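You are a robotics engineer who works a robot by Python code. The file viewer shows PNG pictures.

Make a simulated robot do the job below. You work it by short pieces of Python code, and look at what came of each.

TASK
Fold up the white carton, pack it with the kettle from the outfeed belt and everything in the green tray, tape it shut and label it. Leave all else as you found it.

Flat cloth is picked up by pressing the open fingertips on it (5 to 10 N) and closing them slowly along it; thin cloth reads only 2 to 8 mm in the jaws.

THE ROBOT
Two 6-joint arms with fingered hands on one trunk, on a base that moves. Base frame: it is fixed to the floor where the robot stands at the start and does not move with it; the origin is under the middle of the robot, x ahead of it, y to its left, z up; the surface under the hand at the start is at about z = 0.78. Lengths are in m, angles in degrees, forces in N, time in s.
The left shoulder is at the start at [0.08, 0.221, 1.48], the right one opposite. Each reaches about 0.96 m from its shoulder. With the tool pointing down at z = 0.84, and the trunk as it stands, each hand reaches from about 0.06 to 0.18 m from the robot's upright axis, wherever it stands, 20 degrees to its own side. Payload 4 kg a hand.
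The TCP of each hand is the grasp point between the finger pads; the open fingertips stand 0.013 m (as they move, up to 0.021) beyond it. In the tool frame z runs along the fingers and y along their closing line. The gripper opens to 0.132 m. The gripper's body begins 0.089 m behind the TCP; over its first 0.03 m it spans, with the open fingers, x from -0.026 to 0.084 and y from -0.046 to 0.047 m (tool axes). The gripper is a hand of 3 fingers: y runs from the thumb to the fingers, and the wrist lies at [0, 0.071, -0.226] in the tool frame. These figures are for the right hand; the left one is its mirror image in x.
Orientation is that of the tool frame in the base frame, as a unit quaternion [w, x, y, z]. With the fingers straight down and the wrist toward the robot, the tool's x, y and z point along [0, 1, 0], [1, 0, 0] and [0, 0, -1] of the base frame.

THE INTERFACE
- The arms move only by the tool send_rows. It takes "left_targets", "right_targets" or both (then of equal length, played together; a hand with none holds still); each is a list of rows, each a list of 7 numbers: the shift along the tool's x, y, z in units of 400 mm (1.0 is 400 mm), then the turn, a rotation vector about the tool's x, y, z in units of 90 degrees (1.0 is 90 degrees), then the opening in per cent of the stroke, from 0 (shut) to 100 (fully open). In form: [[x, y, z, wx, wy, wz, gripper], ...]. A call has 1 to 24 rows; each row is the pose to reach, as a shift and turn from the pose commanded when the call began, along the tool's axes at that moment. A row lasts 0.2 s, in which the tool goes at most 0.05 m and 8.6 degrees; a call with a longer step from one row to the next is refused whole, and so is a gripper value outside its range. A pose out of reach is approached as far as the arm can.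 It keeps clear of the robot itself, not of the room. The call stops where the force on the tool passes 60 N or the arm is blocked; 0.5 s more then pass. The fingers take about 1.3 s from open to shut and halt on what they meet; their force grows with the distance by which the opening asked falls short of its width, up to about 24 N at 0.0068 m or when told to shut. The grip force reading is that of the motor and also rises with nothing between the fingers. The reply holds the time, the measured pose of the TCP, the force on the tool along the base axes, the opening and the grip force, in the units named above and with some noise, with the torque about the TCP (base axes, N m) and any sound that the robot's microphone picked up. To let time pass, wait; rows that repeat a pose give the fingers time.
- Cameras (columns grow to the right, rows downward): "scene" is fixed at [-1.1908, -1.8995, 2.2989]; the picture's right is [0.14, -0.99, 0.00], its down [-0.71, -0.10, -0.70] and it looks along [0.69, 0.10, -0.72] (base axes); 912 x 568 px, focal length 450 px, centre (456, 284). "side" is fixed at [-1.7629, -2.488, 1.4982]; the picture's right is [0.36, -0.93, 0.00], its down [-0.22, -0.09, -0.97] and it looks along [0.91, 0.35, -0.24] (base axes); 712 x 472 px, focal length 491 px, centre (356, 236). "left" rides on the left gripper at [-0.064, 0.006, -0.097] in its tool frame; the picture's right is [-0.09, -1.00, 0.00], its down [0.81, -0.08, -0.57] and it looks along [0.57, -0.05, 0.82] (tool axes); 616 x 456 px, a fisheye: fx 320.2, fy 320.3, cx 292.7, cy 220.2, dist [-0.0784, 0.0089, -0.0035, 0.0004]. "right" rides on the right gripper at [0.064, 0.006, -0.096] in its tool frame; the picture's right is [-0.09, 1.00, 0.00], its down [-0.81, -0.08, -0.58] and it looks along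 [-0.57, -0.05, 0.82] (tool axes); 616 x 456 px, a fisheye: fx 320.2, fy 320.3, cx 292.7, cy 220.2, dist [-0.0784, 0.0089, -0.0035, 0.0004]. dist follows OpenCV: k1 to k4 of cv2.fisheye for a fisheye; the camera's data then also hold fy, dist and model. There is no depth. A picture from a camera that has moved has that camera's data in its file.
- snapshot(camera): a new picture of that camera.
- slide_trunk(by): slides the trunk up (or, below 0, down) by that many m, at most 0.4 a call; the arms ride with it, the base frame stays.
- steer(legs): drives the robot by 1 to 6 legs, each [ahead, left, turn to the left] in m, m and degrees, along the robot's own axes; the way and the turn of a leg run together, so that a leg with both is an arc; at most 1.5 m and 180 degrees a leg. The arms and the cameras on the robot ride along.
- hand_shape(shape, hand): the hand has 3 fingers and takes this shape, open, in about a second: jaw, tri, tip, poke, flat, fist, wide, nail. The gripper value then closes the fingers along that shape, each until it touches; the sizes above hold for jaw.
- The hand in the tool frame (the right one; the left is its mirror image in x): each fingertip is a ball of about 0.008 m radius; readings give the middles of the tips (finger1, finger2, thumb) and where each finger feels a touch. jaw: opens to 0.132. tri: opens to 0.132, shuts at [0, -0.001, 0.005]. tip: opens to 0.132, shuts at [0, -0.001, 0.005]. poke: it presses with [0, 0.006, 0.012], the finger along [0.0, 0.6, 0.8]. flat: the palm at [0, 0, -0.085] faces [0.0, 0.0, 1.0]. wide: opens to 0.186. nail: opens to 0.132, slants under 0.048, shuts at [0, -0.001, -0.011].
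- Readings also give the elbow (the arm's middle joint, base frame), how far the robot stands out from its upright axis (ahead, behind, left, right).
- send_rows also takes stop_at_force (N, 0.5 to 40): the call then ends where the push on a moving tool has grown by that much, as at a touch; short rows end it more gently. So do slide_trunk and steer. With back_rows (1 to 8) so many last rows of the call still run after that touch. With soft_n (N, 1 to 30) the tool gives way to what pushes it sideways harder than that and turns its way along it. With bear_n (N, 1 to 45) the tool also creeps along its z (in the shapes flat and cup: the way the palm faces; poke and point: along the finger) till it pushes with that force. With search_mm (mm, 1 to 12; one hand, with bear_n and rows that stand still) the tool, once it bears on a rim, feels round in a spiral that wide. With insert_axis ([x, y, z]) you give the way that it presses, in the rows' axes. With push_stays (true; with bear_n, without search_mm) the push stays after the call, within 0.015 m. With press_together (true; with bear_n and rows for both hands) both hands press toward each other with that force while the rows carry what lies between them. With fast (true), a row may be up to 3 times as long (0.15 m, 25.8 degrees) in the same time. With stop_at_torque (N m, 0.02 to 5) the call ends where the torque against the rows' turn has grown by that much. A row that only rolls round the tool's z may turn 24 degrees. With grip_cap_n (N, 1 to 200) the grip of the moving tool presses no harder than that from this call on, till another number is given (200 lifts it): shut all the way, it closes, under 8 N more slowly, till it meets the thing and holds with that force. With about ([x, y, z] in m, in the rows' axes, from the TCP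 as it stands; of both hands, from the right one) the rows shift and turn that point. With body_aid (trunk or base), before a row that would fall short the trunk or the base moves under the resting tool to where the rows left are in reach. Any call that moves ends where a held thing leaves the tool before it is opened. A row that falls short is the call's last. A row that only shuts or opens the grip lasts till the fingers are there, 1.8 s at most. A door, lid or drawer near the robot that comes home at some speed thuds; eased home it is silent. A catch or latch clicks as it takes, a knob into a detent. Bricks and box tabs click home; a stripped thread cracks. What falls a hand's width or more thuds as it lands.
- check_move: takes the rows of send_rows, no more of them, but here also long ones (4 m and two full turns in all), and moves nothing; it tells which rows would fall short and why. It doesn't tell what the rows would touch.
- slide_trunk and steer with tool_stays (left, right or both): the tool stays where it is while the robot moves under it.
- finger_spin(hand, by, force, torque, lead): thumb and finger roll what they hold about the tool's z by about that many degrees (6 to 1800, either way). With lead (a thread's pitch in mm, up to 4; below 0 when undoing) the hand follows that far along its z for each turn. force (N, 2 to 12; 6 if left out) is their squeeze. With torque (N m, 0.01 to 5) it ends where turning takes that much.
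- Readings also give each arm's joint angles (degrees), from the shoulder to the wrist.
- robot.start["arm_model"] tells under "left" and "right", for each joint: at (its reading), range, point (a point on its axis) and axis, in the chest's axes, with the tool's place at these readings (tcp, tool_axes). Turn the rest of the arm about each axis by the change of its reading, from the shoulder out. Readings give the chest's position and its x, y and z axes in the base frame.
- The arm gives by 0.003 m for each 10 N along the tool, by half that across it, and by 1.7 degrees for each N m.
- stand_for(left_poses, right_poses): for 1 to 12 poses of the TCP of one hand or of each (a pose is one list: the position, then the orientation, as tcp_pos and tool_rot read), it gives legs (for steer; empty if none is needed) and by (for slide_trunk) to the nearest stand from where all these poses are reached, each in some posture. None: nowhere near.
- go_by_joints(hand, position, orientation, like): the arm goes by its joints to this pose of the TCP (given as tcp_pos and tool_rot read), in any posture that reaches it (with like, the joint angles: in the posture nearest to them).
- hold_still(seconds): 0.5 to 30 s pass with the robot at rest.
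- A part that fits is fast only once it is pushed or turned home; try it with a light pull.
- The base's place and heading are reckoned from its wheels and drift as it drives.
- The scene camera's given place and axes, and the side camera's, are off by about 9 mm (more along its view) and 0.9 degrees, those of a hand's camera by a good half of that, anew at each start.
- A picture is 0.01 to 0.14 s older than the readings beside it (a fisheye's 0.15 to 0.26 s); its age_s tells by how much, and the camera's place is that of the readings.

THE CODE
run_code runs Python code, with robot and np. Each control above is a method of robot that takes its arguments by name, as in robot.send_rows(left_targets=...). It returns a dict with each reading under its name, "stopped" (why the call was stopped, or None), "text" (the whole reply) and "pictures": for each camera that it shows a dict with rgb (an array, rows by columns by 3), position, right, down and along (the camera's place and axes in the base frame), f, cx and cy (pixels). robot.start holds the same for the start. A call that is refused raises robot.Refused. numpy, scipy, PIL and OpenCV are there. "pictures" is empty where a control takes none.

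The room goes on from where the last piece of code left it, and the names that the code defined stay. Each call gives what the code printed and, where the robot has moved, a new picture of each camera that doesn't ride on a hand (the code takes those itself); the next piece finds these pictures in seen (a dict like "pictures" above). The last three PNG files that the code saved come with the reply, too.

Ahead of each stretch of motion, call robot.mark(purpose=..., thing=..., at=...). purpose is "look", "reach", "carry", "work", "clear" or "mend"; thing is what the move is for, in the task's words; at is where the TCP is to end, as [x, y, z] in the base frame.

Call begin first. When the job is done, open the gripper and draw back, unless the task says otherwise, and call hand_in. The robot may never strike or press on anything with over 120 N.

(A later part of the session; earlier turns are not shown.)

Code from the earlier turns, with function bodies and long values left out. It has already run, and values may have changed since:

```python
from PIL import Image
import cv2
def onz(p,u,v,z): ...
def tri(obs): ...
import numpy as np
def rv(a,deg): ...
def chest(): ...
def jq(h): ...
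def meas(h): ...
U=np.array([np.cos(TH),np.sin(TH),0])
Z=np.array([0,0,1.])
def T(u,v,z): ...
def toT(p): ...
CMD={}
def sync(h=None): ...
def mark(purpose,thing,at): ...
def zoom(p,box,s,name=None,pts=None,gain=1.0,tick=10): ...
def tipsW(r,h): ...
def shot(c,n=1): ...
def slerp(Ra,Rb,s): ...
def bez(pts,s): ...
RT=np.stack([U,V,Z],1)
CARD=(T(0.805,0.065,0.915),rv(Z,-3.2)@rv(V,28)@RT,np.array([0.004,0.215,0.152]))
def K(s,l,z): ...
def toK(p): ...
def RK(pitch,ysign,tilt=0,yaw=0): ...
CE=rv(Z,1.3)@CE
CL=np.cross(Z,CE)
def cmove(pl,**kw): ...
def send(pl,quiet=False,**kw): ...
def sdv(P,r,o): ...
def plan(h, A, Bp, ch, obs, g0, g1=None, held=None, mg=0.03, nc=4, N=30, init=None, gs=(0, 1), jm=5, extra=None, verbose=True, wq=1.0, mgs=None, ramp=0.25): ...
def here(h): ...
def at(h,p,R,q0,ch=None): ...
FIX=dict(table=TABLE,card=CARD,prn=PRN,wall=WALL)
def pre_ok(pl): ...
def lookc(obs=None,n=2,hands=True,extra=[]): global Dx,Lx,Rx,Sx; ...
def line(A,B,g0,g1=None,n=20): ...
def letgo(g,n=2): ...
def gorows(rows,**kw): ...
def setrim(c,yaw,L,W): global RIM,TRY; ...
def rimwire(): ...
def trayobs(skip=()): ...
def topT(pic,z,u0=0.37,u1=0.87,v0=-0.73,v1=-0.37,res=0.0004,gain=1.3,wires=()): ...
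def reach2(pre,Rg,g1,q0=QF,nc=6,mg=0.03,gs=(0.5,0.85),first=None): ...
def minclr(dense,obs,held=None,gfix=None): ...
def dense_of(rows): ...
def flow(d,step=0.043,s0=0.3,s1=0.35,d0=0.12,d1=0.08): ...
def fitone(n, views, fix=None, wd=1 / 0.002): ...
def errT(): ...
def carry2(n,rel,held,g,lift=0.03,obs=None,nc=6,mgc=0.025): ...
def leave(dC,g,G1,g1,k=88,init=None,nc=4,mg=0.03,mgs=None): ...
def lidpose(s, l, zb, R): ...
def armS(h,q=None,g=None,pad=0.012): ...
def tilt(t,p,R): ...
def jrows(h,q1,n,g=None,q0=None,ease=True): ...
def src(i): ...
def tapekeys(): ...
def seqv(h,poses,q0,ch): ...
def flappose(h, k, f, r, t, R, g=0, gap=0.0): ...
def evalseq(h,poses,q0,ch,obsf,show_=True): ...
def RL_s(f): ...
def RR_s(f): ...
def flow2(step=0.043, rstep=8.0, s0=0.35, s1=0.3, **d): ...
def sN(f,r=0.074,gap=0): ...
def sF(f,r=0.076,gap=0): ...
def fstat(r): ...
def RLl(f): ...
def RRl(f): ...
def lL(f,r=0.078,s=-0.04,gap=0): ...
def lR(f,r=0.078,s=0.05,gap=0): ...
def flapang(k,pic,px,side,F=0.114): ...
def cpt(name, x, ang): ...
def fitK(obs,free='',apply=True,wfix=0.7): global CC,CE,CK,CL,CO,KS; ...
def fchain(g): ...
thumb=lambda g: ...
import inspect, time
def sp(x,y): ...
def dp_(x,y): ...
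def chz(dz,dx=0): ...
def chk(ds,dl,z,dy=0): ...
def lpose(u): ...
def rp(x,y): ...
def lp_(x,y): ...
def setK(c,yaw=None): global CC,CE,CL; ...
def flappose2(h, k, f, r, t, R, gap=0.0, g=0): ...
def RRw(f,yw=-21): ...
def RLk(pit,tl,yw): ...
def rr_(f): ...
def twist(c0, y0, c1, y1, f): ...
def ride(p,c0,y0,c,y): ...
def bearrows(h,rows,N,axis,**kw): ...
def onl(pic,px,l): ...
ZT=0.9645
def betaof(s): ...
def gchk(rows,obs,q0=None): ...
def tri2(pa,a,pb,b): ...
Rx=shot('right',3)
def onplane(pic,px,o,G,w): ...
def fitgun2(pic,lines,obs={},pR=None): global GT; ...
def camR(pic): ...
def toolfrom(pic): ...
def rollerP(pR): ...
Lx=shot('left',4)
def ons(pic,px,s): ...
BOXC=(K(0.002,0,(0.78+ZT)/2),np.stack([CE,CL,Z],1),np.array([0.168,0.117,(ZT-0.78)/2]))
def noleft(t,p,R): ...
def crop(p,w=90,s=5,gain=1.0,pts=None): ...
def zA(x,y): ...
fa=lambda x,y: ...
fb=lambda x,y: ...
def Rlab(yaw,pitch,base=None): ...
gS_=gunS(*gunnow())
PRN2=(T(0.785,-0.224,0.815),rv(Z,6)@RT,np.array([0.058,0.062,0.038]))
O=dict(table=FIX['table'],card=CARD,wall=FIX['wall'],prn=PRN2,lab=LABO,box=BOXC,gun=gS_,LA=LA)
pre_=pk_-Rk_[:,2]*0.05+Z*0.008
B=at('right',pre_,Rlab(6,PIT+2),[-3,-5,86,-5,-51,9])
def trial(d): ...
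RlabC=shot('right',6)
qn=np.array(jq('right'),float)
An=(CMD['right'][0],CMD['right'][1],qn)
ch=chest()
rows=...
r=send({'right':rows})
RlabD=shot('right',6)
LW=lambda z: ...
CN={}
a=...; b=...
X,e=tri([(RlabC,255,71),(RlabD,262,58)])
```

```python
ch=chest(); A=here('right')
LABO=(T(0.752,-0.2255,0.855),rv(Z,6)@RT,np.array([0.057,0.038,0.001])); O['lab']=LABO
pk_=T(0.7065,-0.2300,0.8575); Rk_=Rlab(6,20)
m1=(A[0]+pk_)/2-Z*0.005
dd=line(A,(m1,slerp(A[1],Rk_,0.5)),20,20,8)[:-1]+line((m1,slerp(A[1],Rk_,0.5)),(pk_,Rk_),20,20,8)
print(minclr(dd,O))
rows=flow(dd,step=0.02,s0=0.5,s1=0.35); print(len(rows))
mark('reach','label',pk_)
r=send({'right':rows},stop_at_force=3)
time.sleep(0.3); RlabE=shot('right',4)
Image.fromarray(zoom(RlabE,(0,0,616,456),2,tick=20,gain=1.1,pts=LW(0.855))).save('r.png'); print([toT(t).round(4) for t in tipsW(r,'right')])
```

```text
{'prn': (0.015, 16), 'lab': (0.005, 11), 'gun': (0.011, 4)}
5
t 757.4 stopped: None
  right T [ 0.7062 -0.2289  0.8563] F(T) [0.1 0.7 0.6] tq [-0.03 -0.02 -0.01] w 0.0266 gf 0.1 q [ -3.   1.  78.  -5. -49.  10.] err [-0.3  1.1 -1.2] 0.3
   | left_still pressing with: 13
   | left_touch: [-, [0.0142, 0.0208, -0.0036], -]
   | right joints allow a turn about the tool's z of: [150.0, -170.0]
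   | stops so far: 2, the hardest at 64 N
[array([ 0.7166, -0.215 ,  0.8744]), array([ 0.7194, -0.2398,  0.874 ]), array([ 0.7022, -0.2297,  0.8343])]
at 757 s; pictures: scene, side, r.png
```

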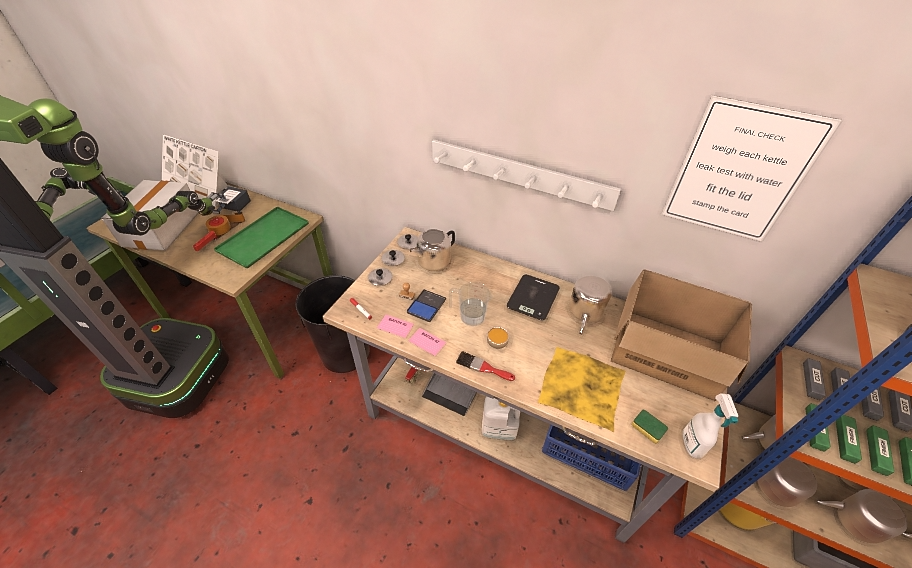

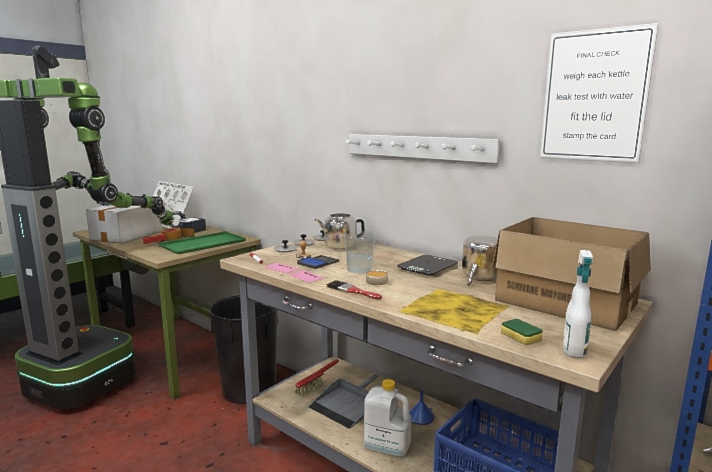

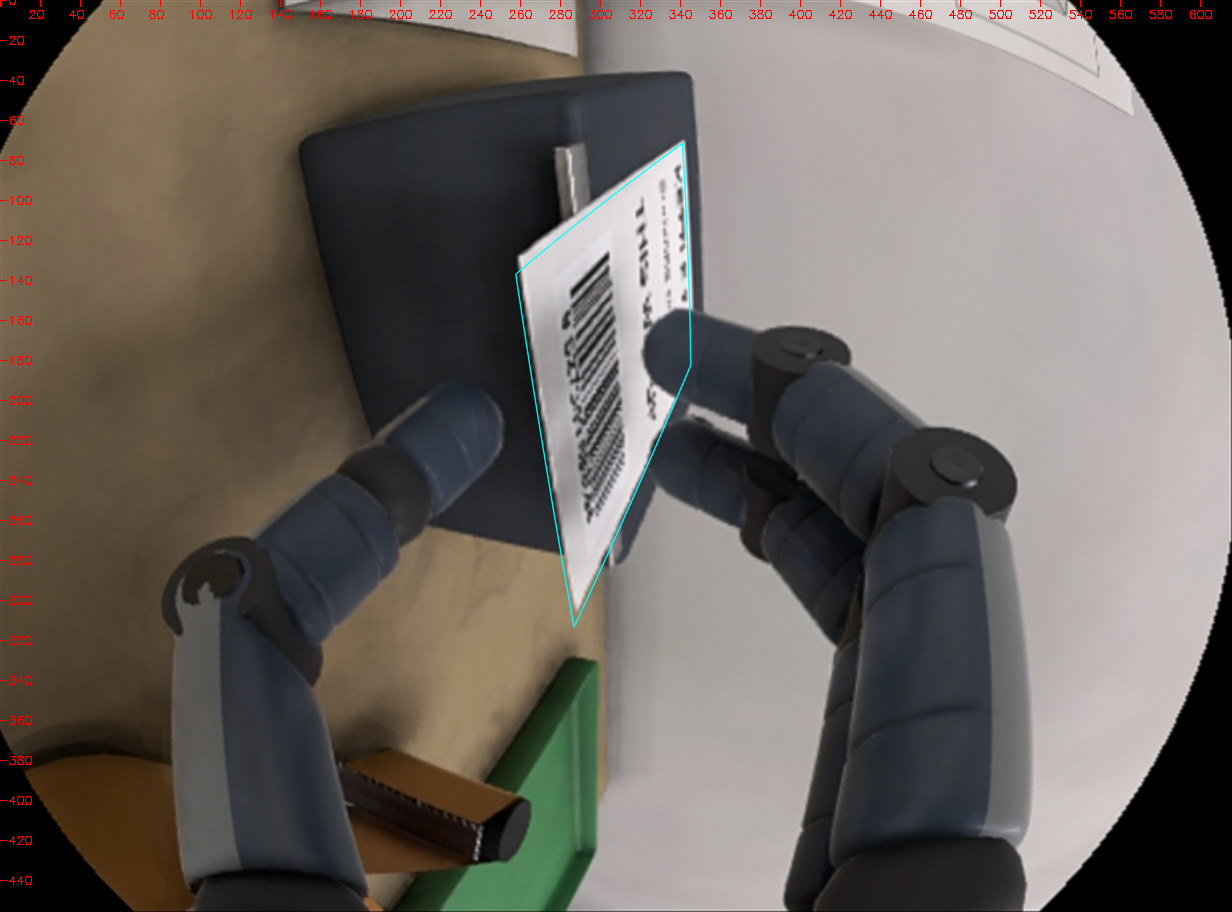

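```python
r=send({'right':[(pk_,Rk_,0)]},grip_cap_n=7)
print(r.get('right_touch'),[toT(t).round(4) for t in tipsW(r,'right')],r.get('heard'))
time.sleep(0.3); RlabF=shot('right',4)
Image.fromarray(zoom(RlabF,(0,0,616,456),2,tick=20,gain=1.1,pts=LW(0.855))).save('r.png')
```

```text
t 759.0 stopped: None
  right T [ 0.7059 -0.229   0.8565] F(T) [-0.9  0.6 -0.3] tq [ 0.06 -0.04 -0.02] w 0.0002 gf 6.7 q [ -3.   1.  78.  -5. -49.  10.] err [-0.6  1.  -1. ] 0.3
   | left_mean force: [-0.85, 0.48, 13.03]
   | left_still pressing with: 13
   | left_touch: [-, [0.0138, 0.0207, -0.0043], -]
   | right_mean force: [-0.3, 0.19, 0.08]
   | right_touch: [[0.012, 0.0018, 0.008], [-0.012, 0.0026, 0.0082], [0.0009, -0.0002, 0.0015]]
   | right joints allow a turn about the tool's z of: [150.0, -170.0]
   | stops so far: 2, the hardest at 64 N
[[0.012, 0.0018, 0.008], [-0.012, 0.0026, 0.0082], [0.0009, -0.0002, 0.0015]] [array([ 0.7124, -0.2161,  0.862 ]), array([ 0.7152, -0.24  ,  0.8626]), array([ 0.7085, -0.2285,  0.8474])] None
at 759 s; pictures: scene, side, r.png
```

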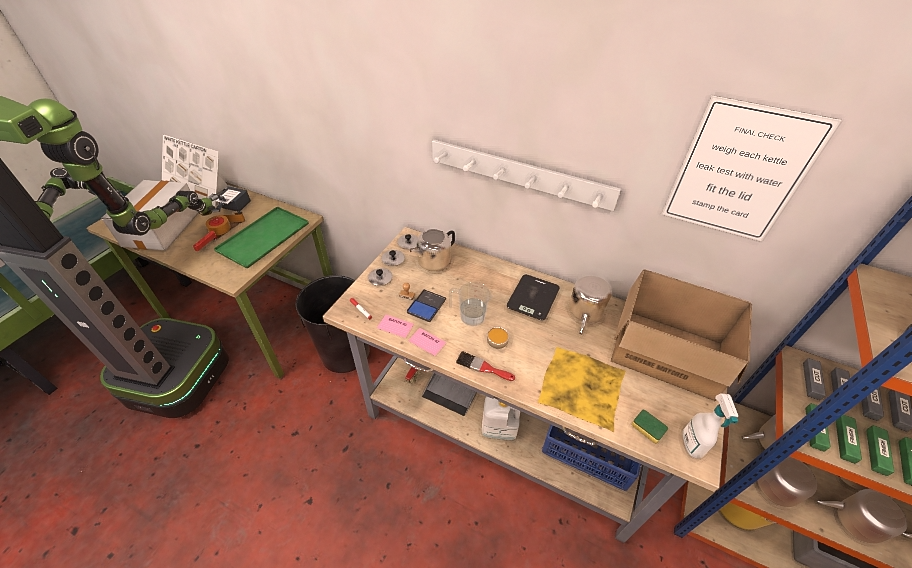

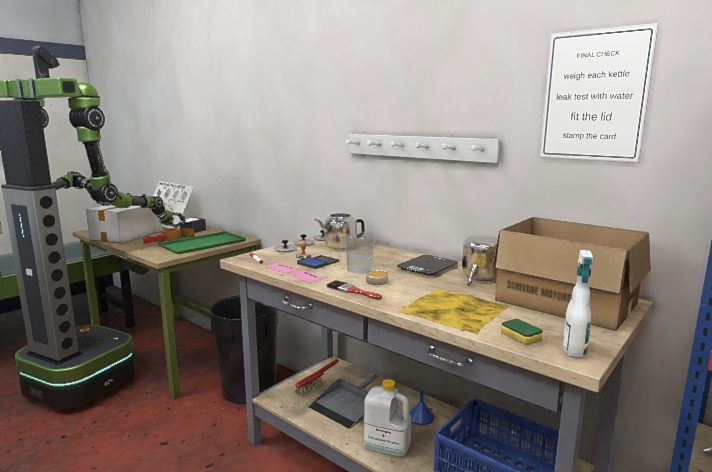

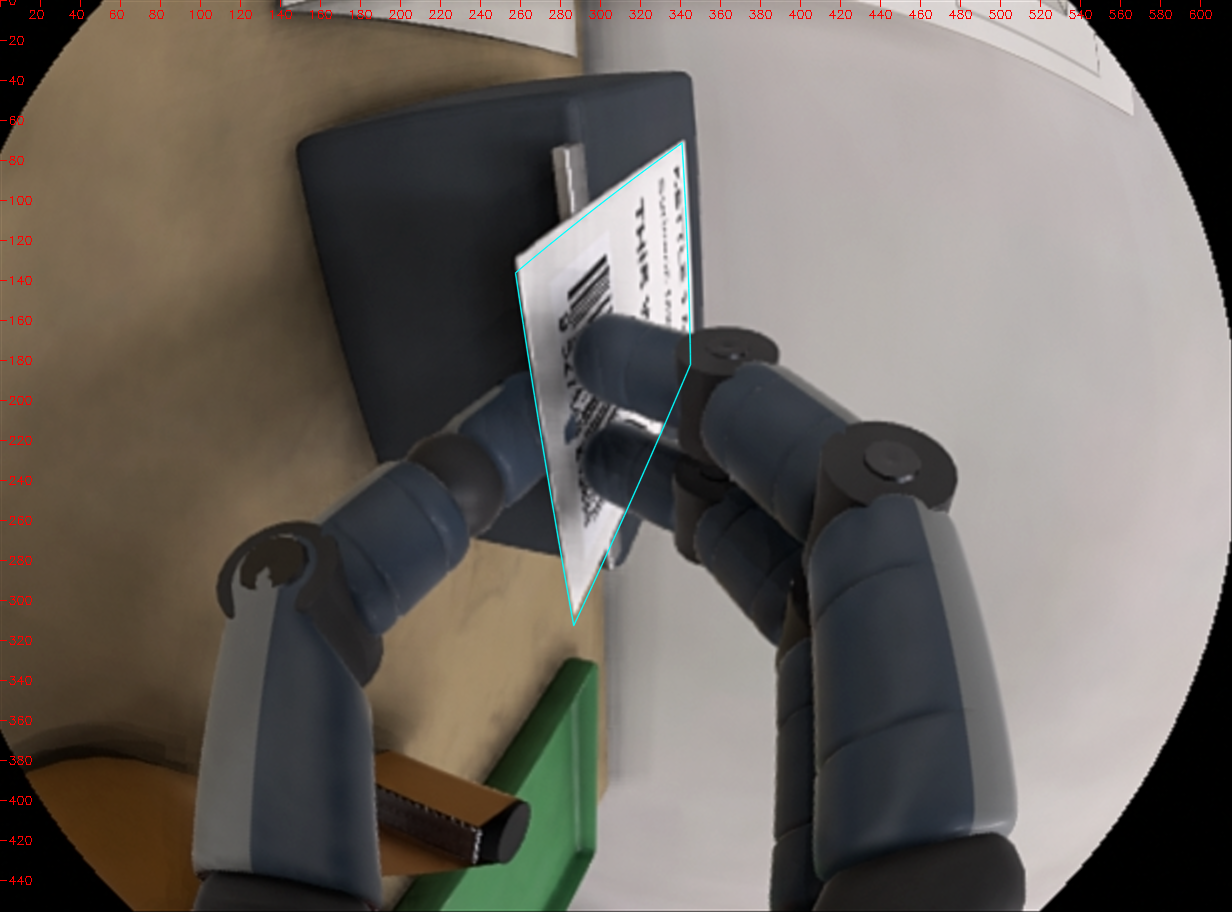

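```python
dlab=rv(Z,6)@U
mark('carry','label',K(-0.043,-0.068,0.987))
pl_=[(pk_-dlab*a+Z*b,Rk_,0) for a,b in ((0.003,0.002),(0.008,0.006),(0.014,0.013),(0.020,0.022),(0.026,0.034))]
r=send({'right':pl_},stop_at_force=6)
print(r.get('right_touch'),r.get('heard'))
time.sleep(0.3); RlabG=shot('right',4)
Image.fromarray(zoom(RlabG,(0,0,616,456),2,tick=20,gain=1.1,pts=LW(0.855))).save('r.png')
```

```text
t 761.3 stopped: None
  right T [ 0.6814 -0.2322  0.8894] F(T) [-0.4 -0.3 -0.1] tq [ 0.03  0.03 -0.01] w 0.0002 gf 6.7 q [ -4.  -4.  89.  -5. -56.  10.] err [ 0.8  0.6 -2.1] 0.5
   | left_still pressing with: 13
   | left_touch: [-, [0.0138, 0.0211, -0.0035], -]
   | right_touch: [[0.0109, 0.0005, 0.0054], [-0.0123, 0.0019, 0.0054], [0.0007, 0.0003, 0.0036]]
   | right joints allow a turn about the tool's z of: [150.0, -170.0]
   | stops so far: 2, the hardest at 64 N
[[0.0109, 0.0005, 0.0054], [-0.0123, 0.0019, 0.0054], [0.0007, 0.0003, 0.0036]] None
at 761 s; pictures: scene, side, r.png
```

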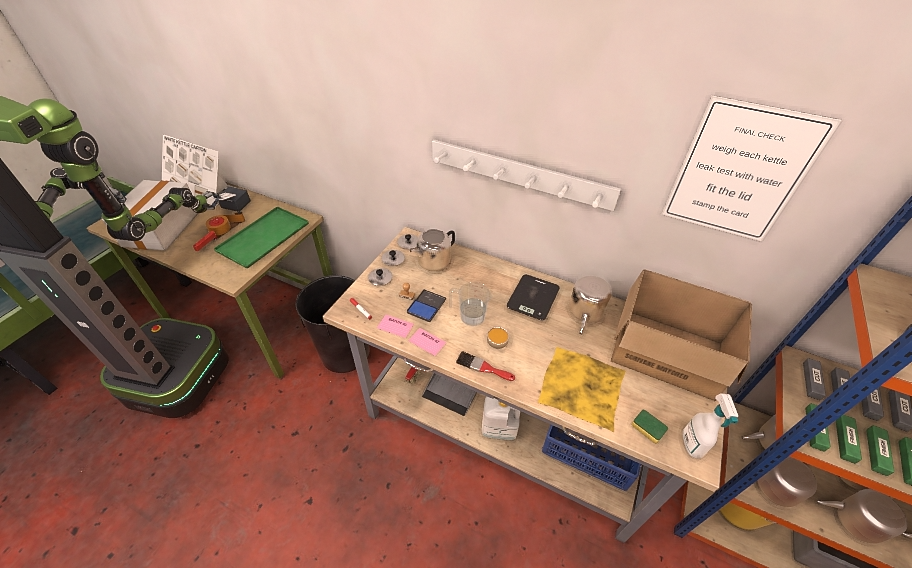

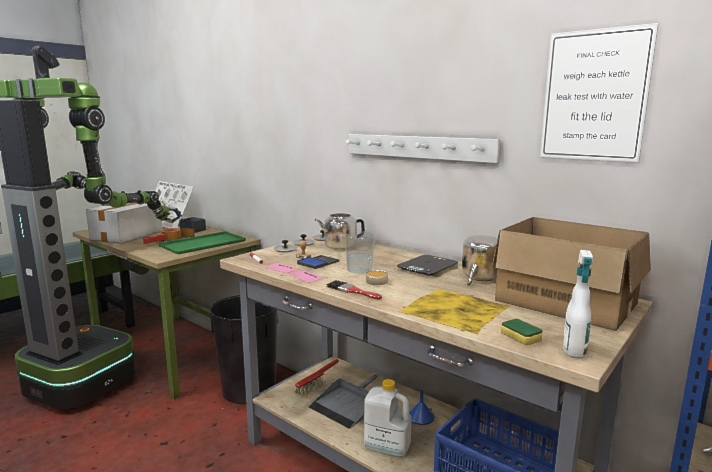

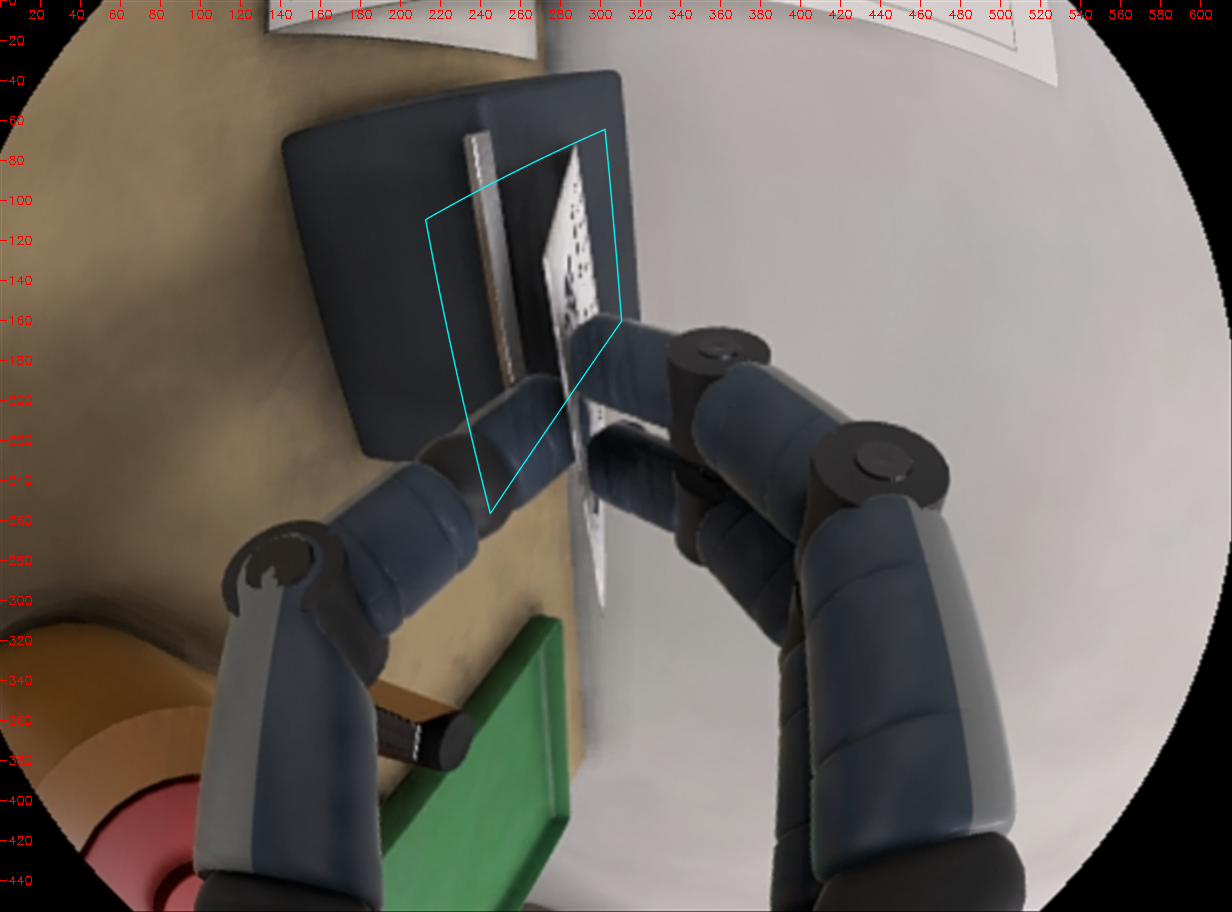

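```python
sync('left'); ch=chest()
LH_=np.array([[x,0,z] for x in (-0.034,-0.017,0,0.017,0.034) for z in np.linspace(0.015,0.099,6)]); LHELD=(LH_,np.full(len(LH_),0.005))
LLAB=-0.0675; LEN=0.103
def layp(th,pitch,s_far=0.059,l=None,yaw=0,dz=0):
    a=np.radians(th); d_=rv(Z,yaw)@CE; return (K(s_far,LLAB if l is None else l,ZT+0.0005+dz)-d_*LEN*np.cos(a)+Z*LEN*np.sin(a),Rlab(yaw,pitch,CE))
AR=here('right'); AL=here('left'); print(AL[2].round(),toK(AL[0]))
hovR=layp(24,24,dz=0.022)
for RLp in (RK(70,1,30,-4),RK(74,1,20,-4),RK(76,1,15,-4)):
    tip=np.array([0.012,0.008,0.004]); print('---')
    pLp=K(0.042,LLAB,ZT+0.004+0.008)-RLp@tip
    QL,SL,rL=evalseq('left',[(pLp+Z*0.045+CL*0.035,RLp,0),(pLp+Z*0.02,RLp,0),(pLp,RLp,0),(pLp,RLp,0)],AL[2],ch,lambda i:dict(box=BOXC,card=CARD))
    QR,SR,rR=evalseq('right',[(*hovR,0),(*layp(24,24),0),(*layp(17,31),0),(*layp(12,40),0)],[-43,-18,126,-7,-98,36],ch,lambda i:dict(box=BOXC,L=(SL[i],rL)))
    print([round(float(sdv(SR[i:i+1],rR,(SL[i],rL)).min()),3) for i in range(4)])
```

```text
[ 17. -20. 118.  72. -91.  79.] [-0.031   0.093   0.9749]
---
   [ 0.052 -0.036  1.032] [ -8.  -5. 114.  64. -73.  99.] e0.000 jm28 el0.049 {}
   [ 0.052 -0.071  1.007] [-14.  -5. 109.  63. -67.  97.] e0.000 jm33 el0.054 {}
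   [ 0.052 -0.071  0.987] [-14.  -5. 106.  64. -65.  94.] e0.000 jm36 el0.051 {'box': (0.003, 7)}
   [ 0.052 -0.071  0.987] [-14.  -5. 106.  64. -65.  94.] e0.000 jm36 el0.051 {'box': (0.003, 7)}
   [-0.035 -0.068  1.029] [-48. -22. 129. -17. -88.  40.] e0.000 jm13 el0.123 {}
   [-0.035 -0.068  1.007] [-48. -23. 126. -17. -84.  42.] e0.000 jm16 el0.126 {'box': (0.008, 4)}
   [-0.039 -0.067  0.995] [-45. -20. 126. -12. -91.  39.] e0.000 jm17 el0.113 {'box': (0.002, 4)}
   [-0.042 -0.067  0.986] [ -42.  -16.  125.   -6. -101.   35.] e0.000 jm14 el0.092 {'box': (0.002, 4)}
[0.058, 0.046, 0.04, 0.04]
---
   [ 0.052 -0.038  1.031] [-12.  -1. 115.  53. -80. 107.] e0.000 jm28 el0.077 {}
   [ 0.052 -0.073  1.006] [-17.  -0. 110.  51. -73. 107.] e0.000 jm33 el0.081 {}
   [ 0.052 -0.073  0.986] [-17.  -1. 107.  52. -71. 104.] e0.000 jm35 el0.077 {'box': (0.003, 7)}
   [ 0.052 -0.073  0.986] [-17.  -1. 107.  52. -71. 104.] e0.000 jm35 el0.077 {'box': (0.003, 7)}
   [-0.035 -0.068  1.029] [-48. -22. 129. -17. -88.  40.] e0.000 jm13 el0.123 {}
   [-0.035 -0.068  1.007] [-48. -23. 126. -17. -84.  42.] e0.000 jm16 el0.126 {'box': (0.008, 4)}
   [-0.039 -0.067  0.995] [-45. -20. 126. -12. -91.  39.] e0.000 jm17 el0.113 {'box': (0.002, 4)}
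   [-0.042 -0.067  0.986] [ -42.  -16.  125.   -6. -101.   35.] e0.000 jm14 el0.092 {'box': (0.002, 4)}
[0.058, 0.047, 0.045, 0.045]
---
   [ 0.052 -0.039  1.03 ] [-14.   1. 115.  48. -83. 111.] e0.000 jm28 el0.092 {}
   [ 0.052 -0.074  1.005] [-19.   2. 109.  46. -77. 111.] e0.000 jm33 el0.095 {}
   [ 0.052 -0.074  0.985] [-19.   1. 107.  46. -75. 109.] e0.000 jm36 el0.091 {'box': (0.003, 7)}
   [ 0.052 -0.074  0.985] [-19.   1. 107.  46. -75. 109.] e0.000 jm36 el0.091 {'box': (0.003, 7)}
   [-0.035 -0.068  1.029] [-48. -22. 129. -17. -88.  40.] e0.000 jm13 el0.123 {}
   [-0.035 -0.068  1.007] [-48. -23. 126. -17. -84.  42.] e0.000 jm16 el0.126 {'box': (0.008, 4)}
   [-0.039 -0.067  0.995] [-45. -20. 126. -12. -91.  39.] e0.000 jm17 el0.113 {'box': (0.002, 4)}
   [-0.042 -0.067  0.986] [ -42.  -16.  125.   -6. -101.   35.] e0.000 jm14 el0.092 {'box': (0.002, 4)}
[0.058, 0.048, 0.048, 0.047]
at 761 s; pictures: none, as the robot has not moved
```

```python
RLp=RK(74,1,22,-4); hovL=at('left',K(0.052,-0.012,1.035),RLp,AL[2])
dL_=[(bez([AL[0],AL[0]+Z*0.06,hovL[0]+CL*0.04+Z*0.005-CE*0.03,hovL[0]],t) if False else (1-t)**3*AL[0]+3*(1-t)**2*t*(AL[0]+Z*0.055)+3*(1-t)*t*t*(hovL[0]+CL*0.04-CE*0.03+Z*0.004)+t**3*hovL[0],slerp(AL[1],RLp,t),0) for t in np.linspace(0,1,41)]
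QL,SL,rL=evalseq('left',dL_[::8],AL[2],ch,lambda i:dict(box=BOXC,card=CARD))
A1=at('right',AR[0]+Z*0.02-dlab*0.006,AR[1],AR[2]); B=at('right',*hovR,[-48,-22,129,-17,-88,40])
O2=dict(table=FIX['table'],card=CARD,prn=PRN2,box=BOXC,gun=gS_,LA=(np.vstack([SL[0],SL[-1]]),np.r_[rL,rL]))
d=plan('right',A1,B,ch,O2,0,0,held=LHELD,mg=0.04,nc=4,N=40,init=[[-10,-15,115,-8,-80,12],[-25,-22,130,-10,-90,22]],mgs=dict(card=0.06,box=0.04,LA=0.03),ramp=0.2)
for i in range(0,121,15): print('  ',np.round(toK(d[i][0]),3),'tilt',round(np.degrees(np.arccos(-d[i][1][2,2]))),plan.Q[i].round())
dR_=line(AR,A1,0,0,4)[:-1]+d
pl=flow2(step=0.036,right=dR_,left=dL_,s0=0.35,s1=0.3); print(len(pl['right']),pre_ok(pl), plan.all)
```

```text
[-0.031  0.093  0.975] [ 17. -20. 118.  72. -91.  79.] e0.000 jm23 el0.017 {'box': (-0.01, 7)}
   [-0.025  0.086  1.003] [ 14. -19. 122.  70. -92.  86.] e0.000 jm20 el0.024 {'box': (0.018, 7)}
   [-0.01   0.068  1.021] [  9. -16. 124.  67. -90.  92.] e0.000 jm19 el0.035 {}
   [0.01  0.042 1.031] [  3. -11. 123.  64. -87.  98.] e0.000 jm20 el0.043 {}
   [0.032 0.014 1.036] [ -3.  -7. 120.  60. -85. 102.] e0.000 jm23 el0.045 {}
   [ 0.052 -0.012  1.035] [ -7.  -2. 116.  57. -83. 105.] e0.000 jm26 el0.069 {}
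 plan right rows 8 len 0.33 jm [ 59.  42.  11. 144.  27. 132.] elb 0.045 {'prn': 0.04, 'box': 0.039} cost 0.02
   [ 0.147 -0.267  0.912] tilt 70 [ -4.  -5.  93.  -5. -59.  10.]
   [ 0.115 -0.265  0.938] tilt 69 [ -5. -10. 103.  -7. -64.  13.]
   [ 0.09  -0.246  0.963] tilt 68 [ -9. -13. 110.  -8. -70.  15.]
   [ 0.068 -0.221  0.986] tilt 68 [-14. -16. 117. -10. -74.  19.]
   [ 0.046 -0.196  1.01 ] tilt 70 [-20. -19. 122. -14. -77.  25.]
   [ 0.024 -0.172  1.031] tilt 71 [-28. -22. 127. -18. -79.  31.]
   [ 0.001 -0.149  1.046] tilt 71 [-34. -23. 130. -20. -83.  36.]
   [-0.02  -0.12   1.048] tilt 69 [-41. -24. 132. -19. -87.  39.]
   [-0.035 -0.068  1.029] tilt 66 [-48. -22. 129. -17. -88.  40.]
12 True 0.019127431870895665
at 761 s; pictures: scene, side
```

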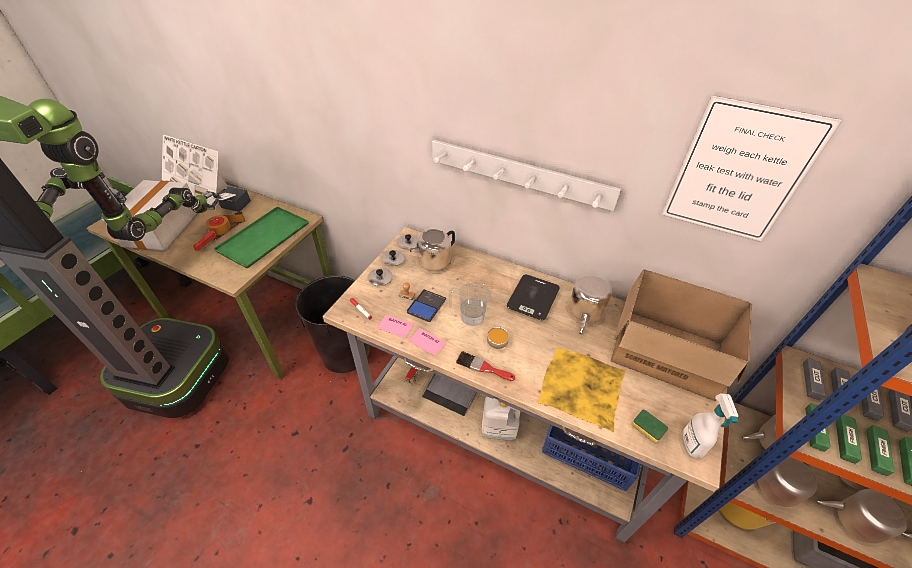

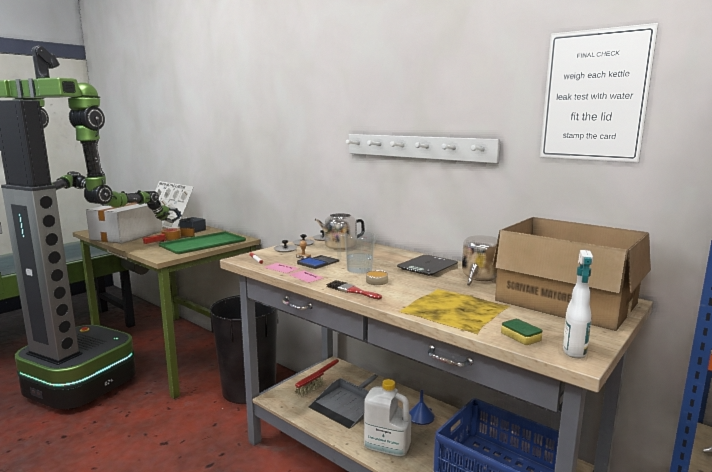

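```python
pl=flow2(step=0.03,right=dR_,left=dL_,s0=0.35,s1=0.3)
mark('carry','label',hovR[0])
r=send(pl); print(r.get('right_touch'),r.get('heard'))
time.sleep(0.35)
def labw(p,R,tz=(-0.011,0.103)): return np.array([p+R@np.array([x,0,z]) for x,z in ((0.038,tz[0]),(-0.038,tz[0]),(-0.038,tz[1]),(0.038,tz[1]),(0.038,tz[0]))])
TGT=np.array([K(s,LLAB+l,ZT) for s,l in ((-0.055,0.038),(-0.055,-0.038),(0.059,-0.038),(0.059,0.038),(-0.055,0.038))])
TOPW=np.array([K(s,l,ZT) for s,l in ((-0.167,0.1165),(-0.167,-0.1165),(0.169,-0.1165),(0.169,0.1165),(-0.167,0.1165))])
lookc(extra=[labw(*meas('right')),TGT,TOPW],n=4); LabL1,LabR1=Lx,Rx
Image.fromarray(zoom(Lx,(0,0,616,456),2,tick=20,pts=[labw(*meas('right')),TOPW])).save('l.png')
```

```text
t 765.3 stopped: None
  right T [ 0.4449 -0.0917  1.0282] F(T) [ 0.  -0.4 -1.1] tq [-0.02  0.01  0.01] w 0.0002 gf 6.8 q [-49. -22. 130. -17. -88.  41.] err [-0.6 -1.1 -0.7] 0.4
  left T [ 0.5149 -0.0145  1.0299] F(T) [-0.5 -0.8  0. ] tq [-0.01  0.03 -0.02] w 0.0 gf 23.6 q [ -8.  -3. 116.  57. -82. 105.] err [ 0.7 -1.  -5.1] 0.4
   | right_touch: [[0.0113, 0.0002, 0.0046], [-0.0118, 0.0024, 0.0038], [-0.001, 0.0022, 0.0039]]
   | left joints allow a turn about the tool's z of: [50.0, -60.0]
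   | right joints allow a turn about the tool's z of: [110.0, -240.0]
   | stops so far: 2, the hardest at 64 N
[[0.0113, 0.0002, 0.0046], [-0.0118, 0.0024, 0.0038], [-0.001, 0.0022, 0.0039]] None
at 765 s; pictures: scene, side, a.png, hands.png, l.png
```

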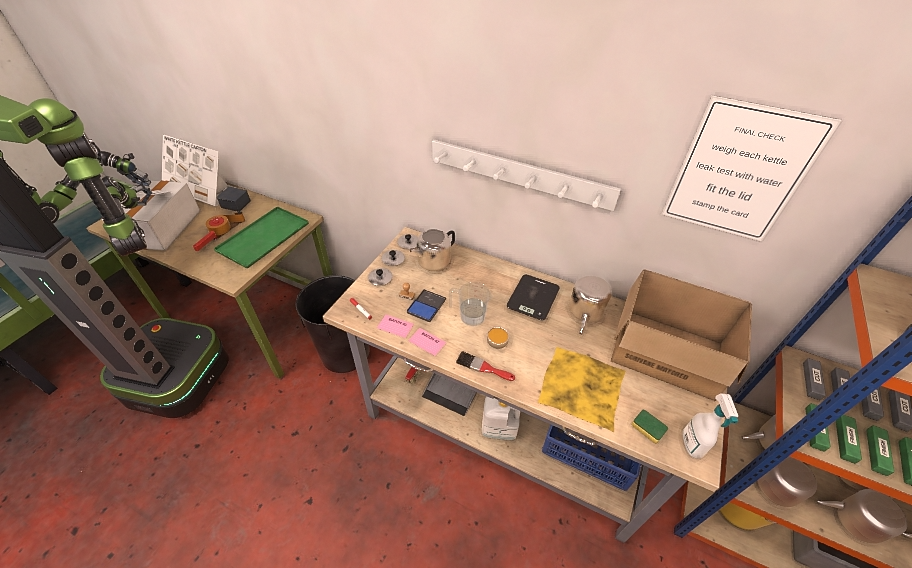

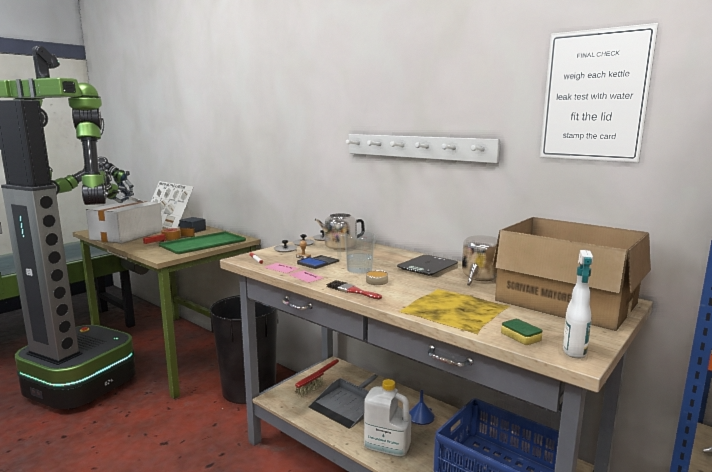

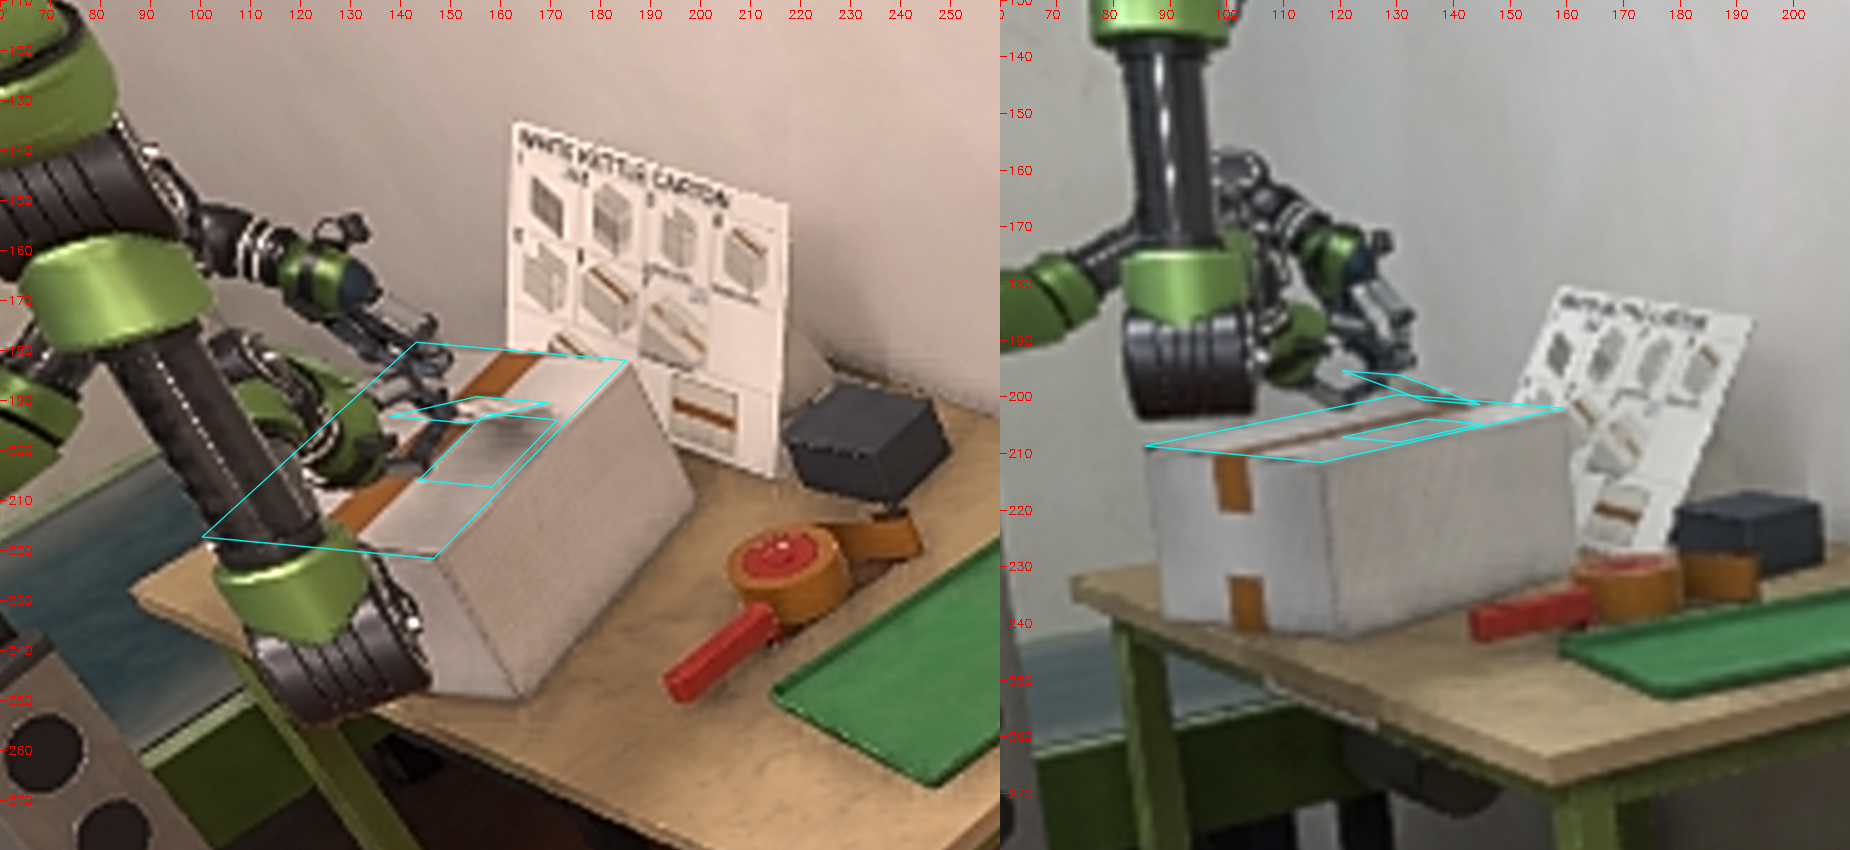

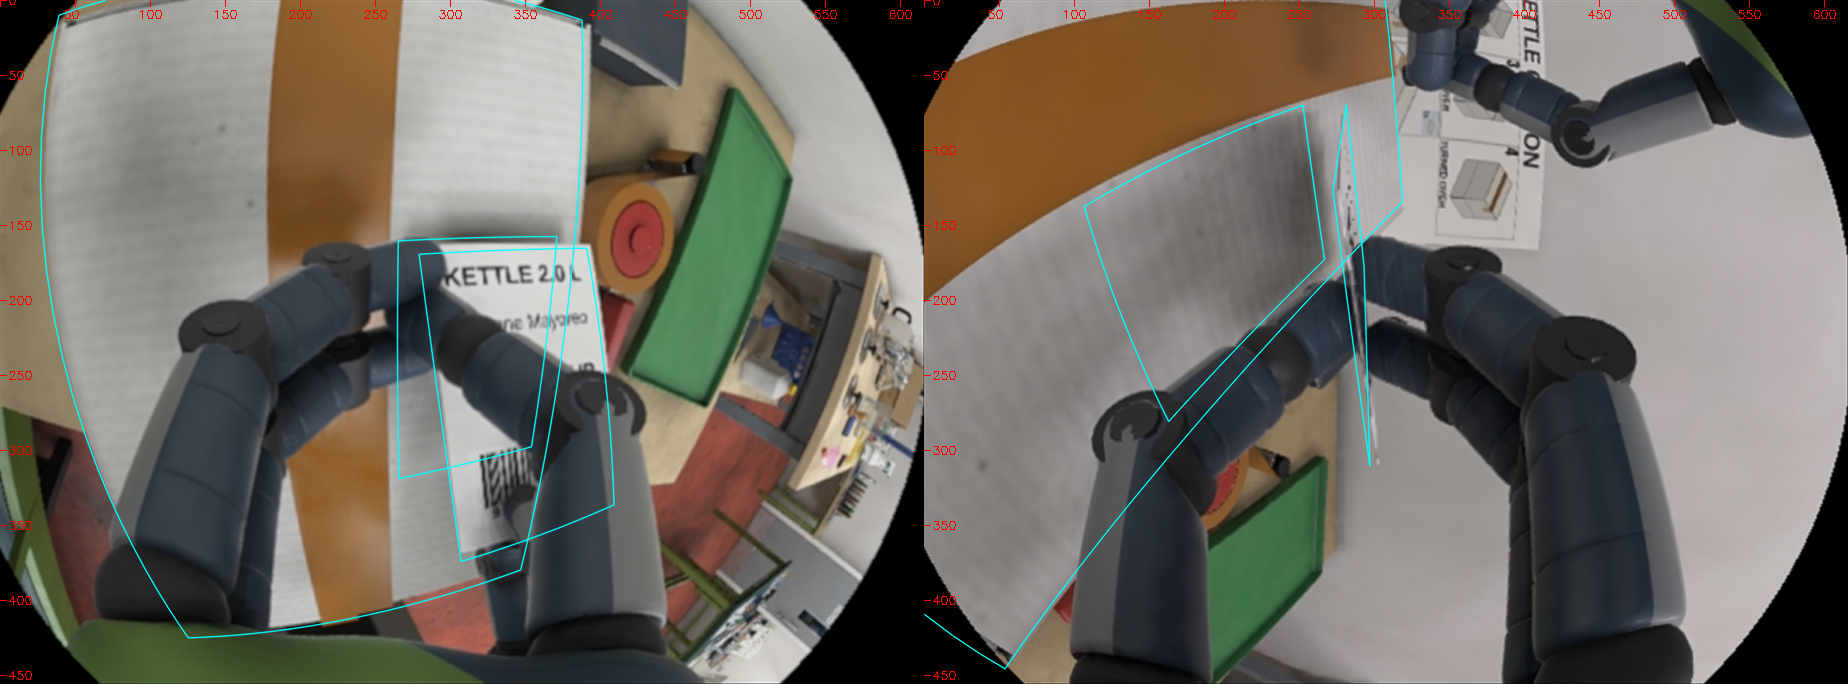

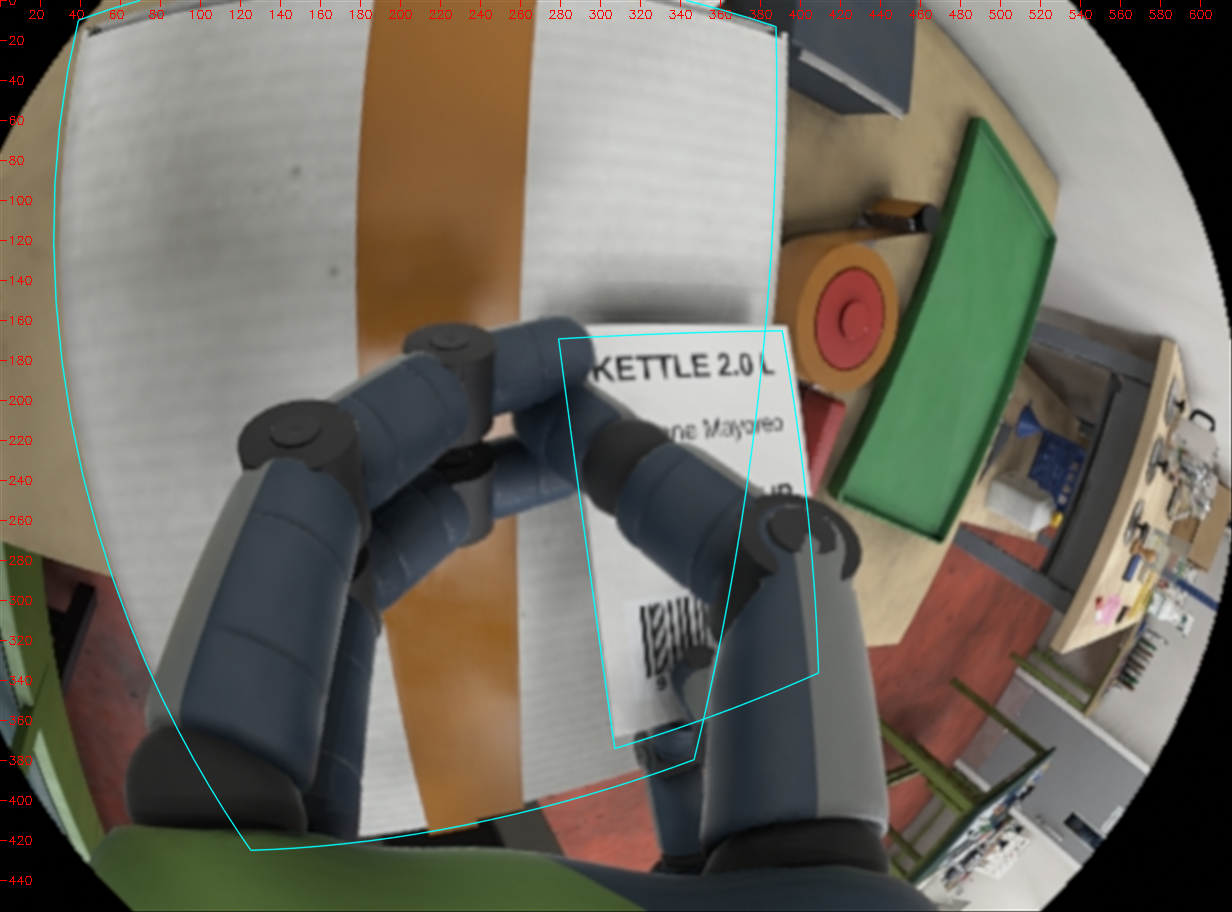

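```python
sync('left'); AL=here('left'); AR=here('right'); LEN=0.1045; LLAB=-0.0675
kw=dict(s_far=0.057)
dR_=line(AR,layp(24,25,**kw),0,0,8)[:-1]+[(*layp(th,pt,**kw),0) for th,pt in zip(np.linspace(24,12.8,13),np.linspace(25,40,13))]
tipL=np.array([0.012,0.008,0.004]); pLp=K(0.040,LLAB,ZT+0.004+0.008)-RLp@tipL
dL_=[((1-t)**2*AL[0]+2*t*(1-t)*(pLp+Z*0.04)+t*t*(pLp+Z*0.012),RLp,0) for t in np.linspace(0,1,21)]
pl=flow2(step=0.009,rstep=4,right=dR_,left=dL_,s0=0.6,s1=0.5); print(len(pl['right']))
mark('carry','label',dR_[-1][0])
r=send(pl,stop_at_force=3.5); print(r.get('right_touch'),r.get('left_touch'),r.get('heard'))
time.sleep(0.35); lookc(extra=[TGT],n=4); LabL2,LabR2=Lx,Rx
```

```text
10
t 769.1 stopped: None
  right T [ 0.4357 -0.0913  0.9876] F(T) [-0.4 -0.   0.9] tq [ 0.02 -0.04 -0.01] w 0.0002 gf 7.1 q [ -43.  -17.  127.   -6. -101.   36.] err [-0.3  1.9 -0.6] 0.5
  left T [ 0.5293 -0.0724  0.9979] F(T) [-0.4 -0.5  0.1] tq [ 0.05  0.01 -0.01] w 0.0 gf 23.9 q [-17.  -2. 110.  54. -72. 105.] err [ 0.4  0.3 -0.2] 0.4
   | right_touch: [[0.0115, 0.0032, 0.008], [-0.0119, 0.0024, 0.0074], [0.0005, -0.0006, 0.0021]]
   | left joints allow a turn about the tool's z of: [70.0, -50.0]
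   | right joints allow a turn about the tool's z of: [110.0, -220.0]
   | stops so far: 2, the hardest at 64 N
[[0.0115, 0.0032, 0.008], [-0.0119, 0.0024, 0.0074], [0.0005, -0.0006, 0.0021]] None None
at 769 s; pictures: scene, side, a.png, hands.png
```

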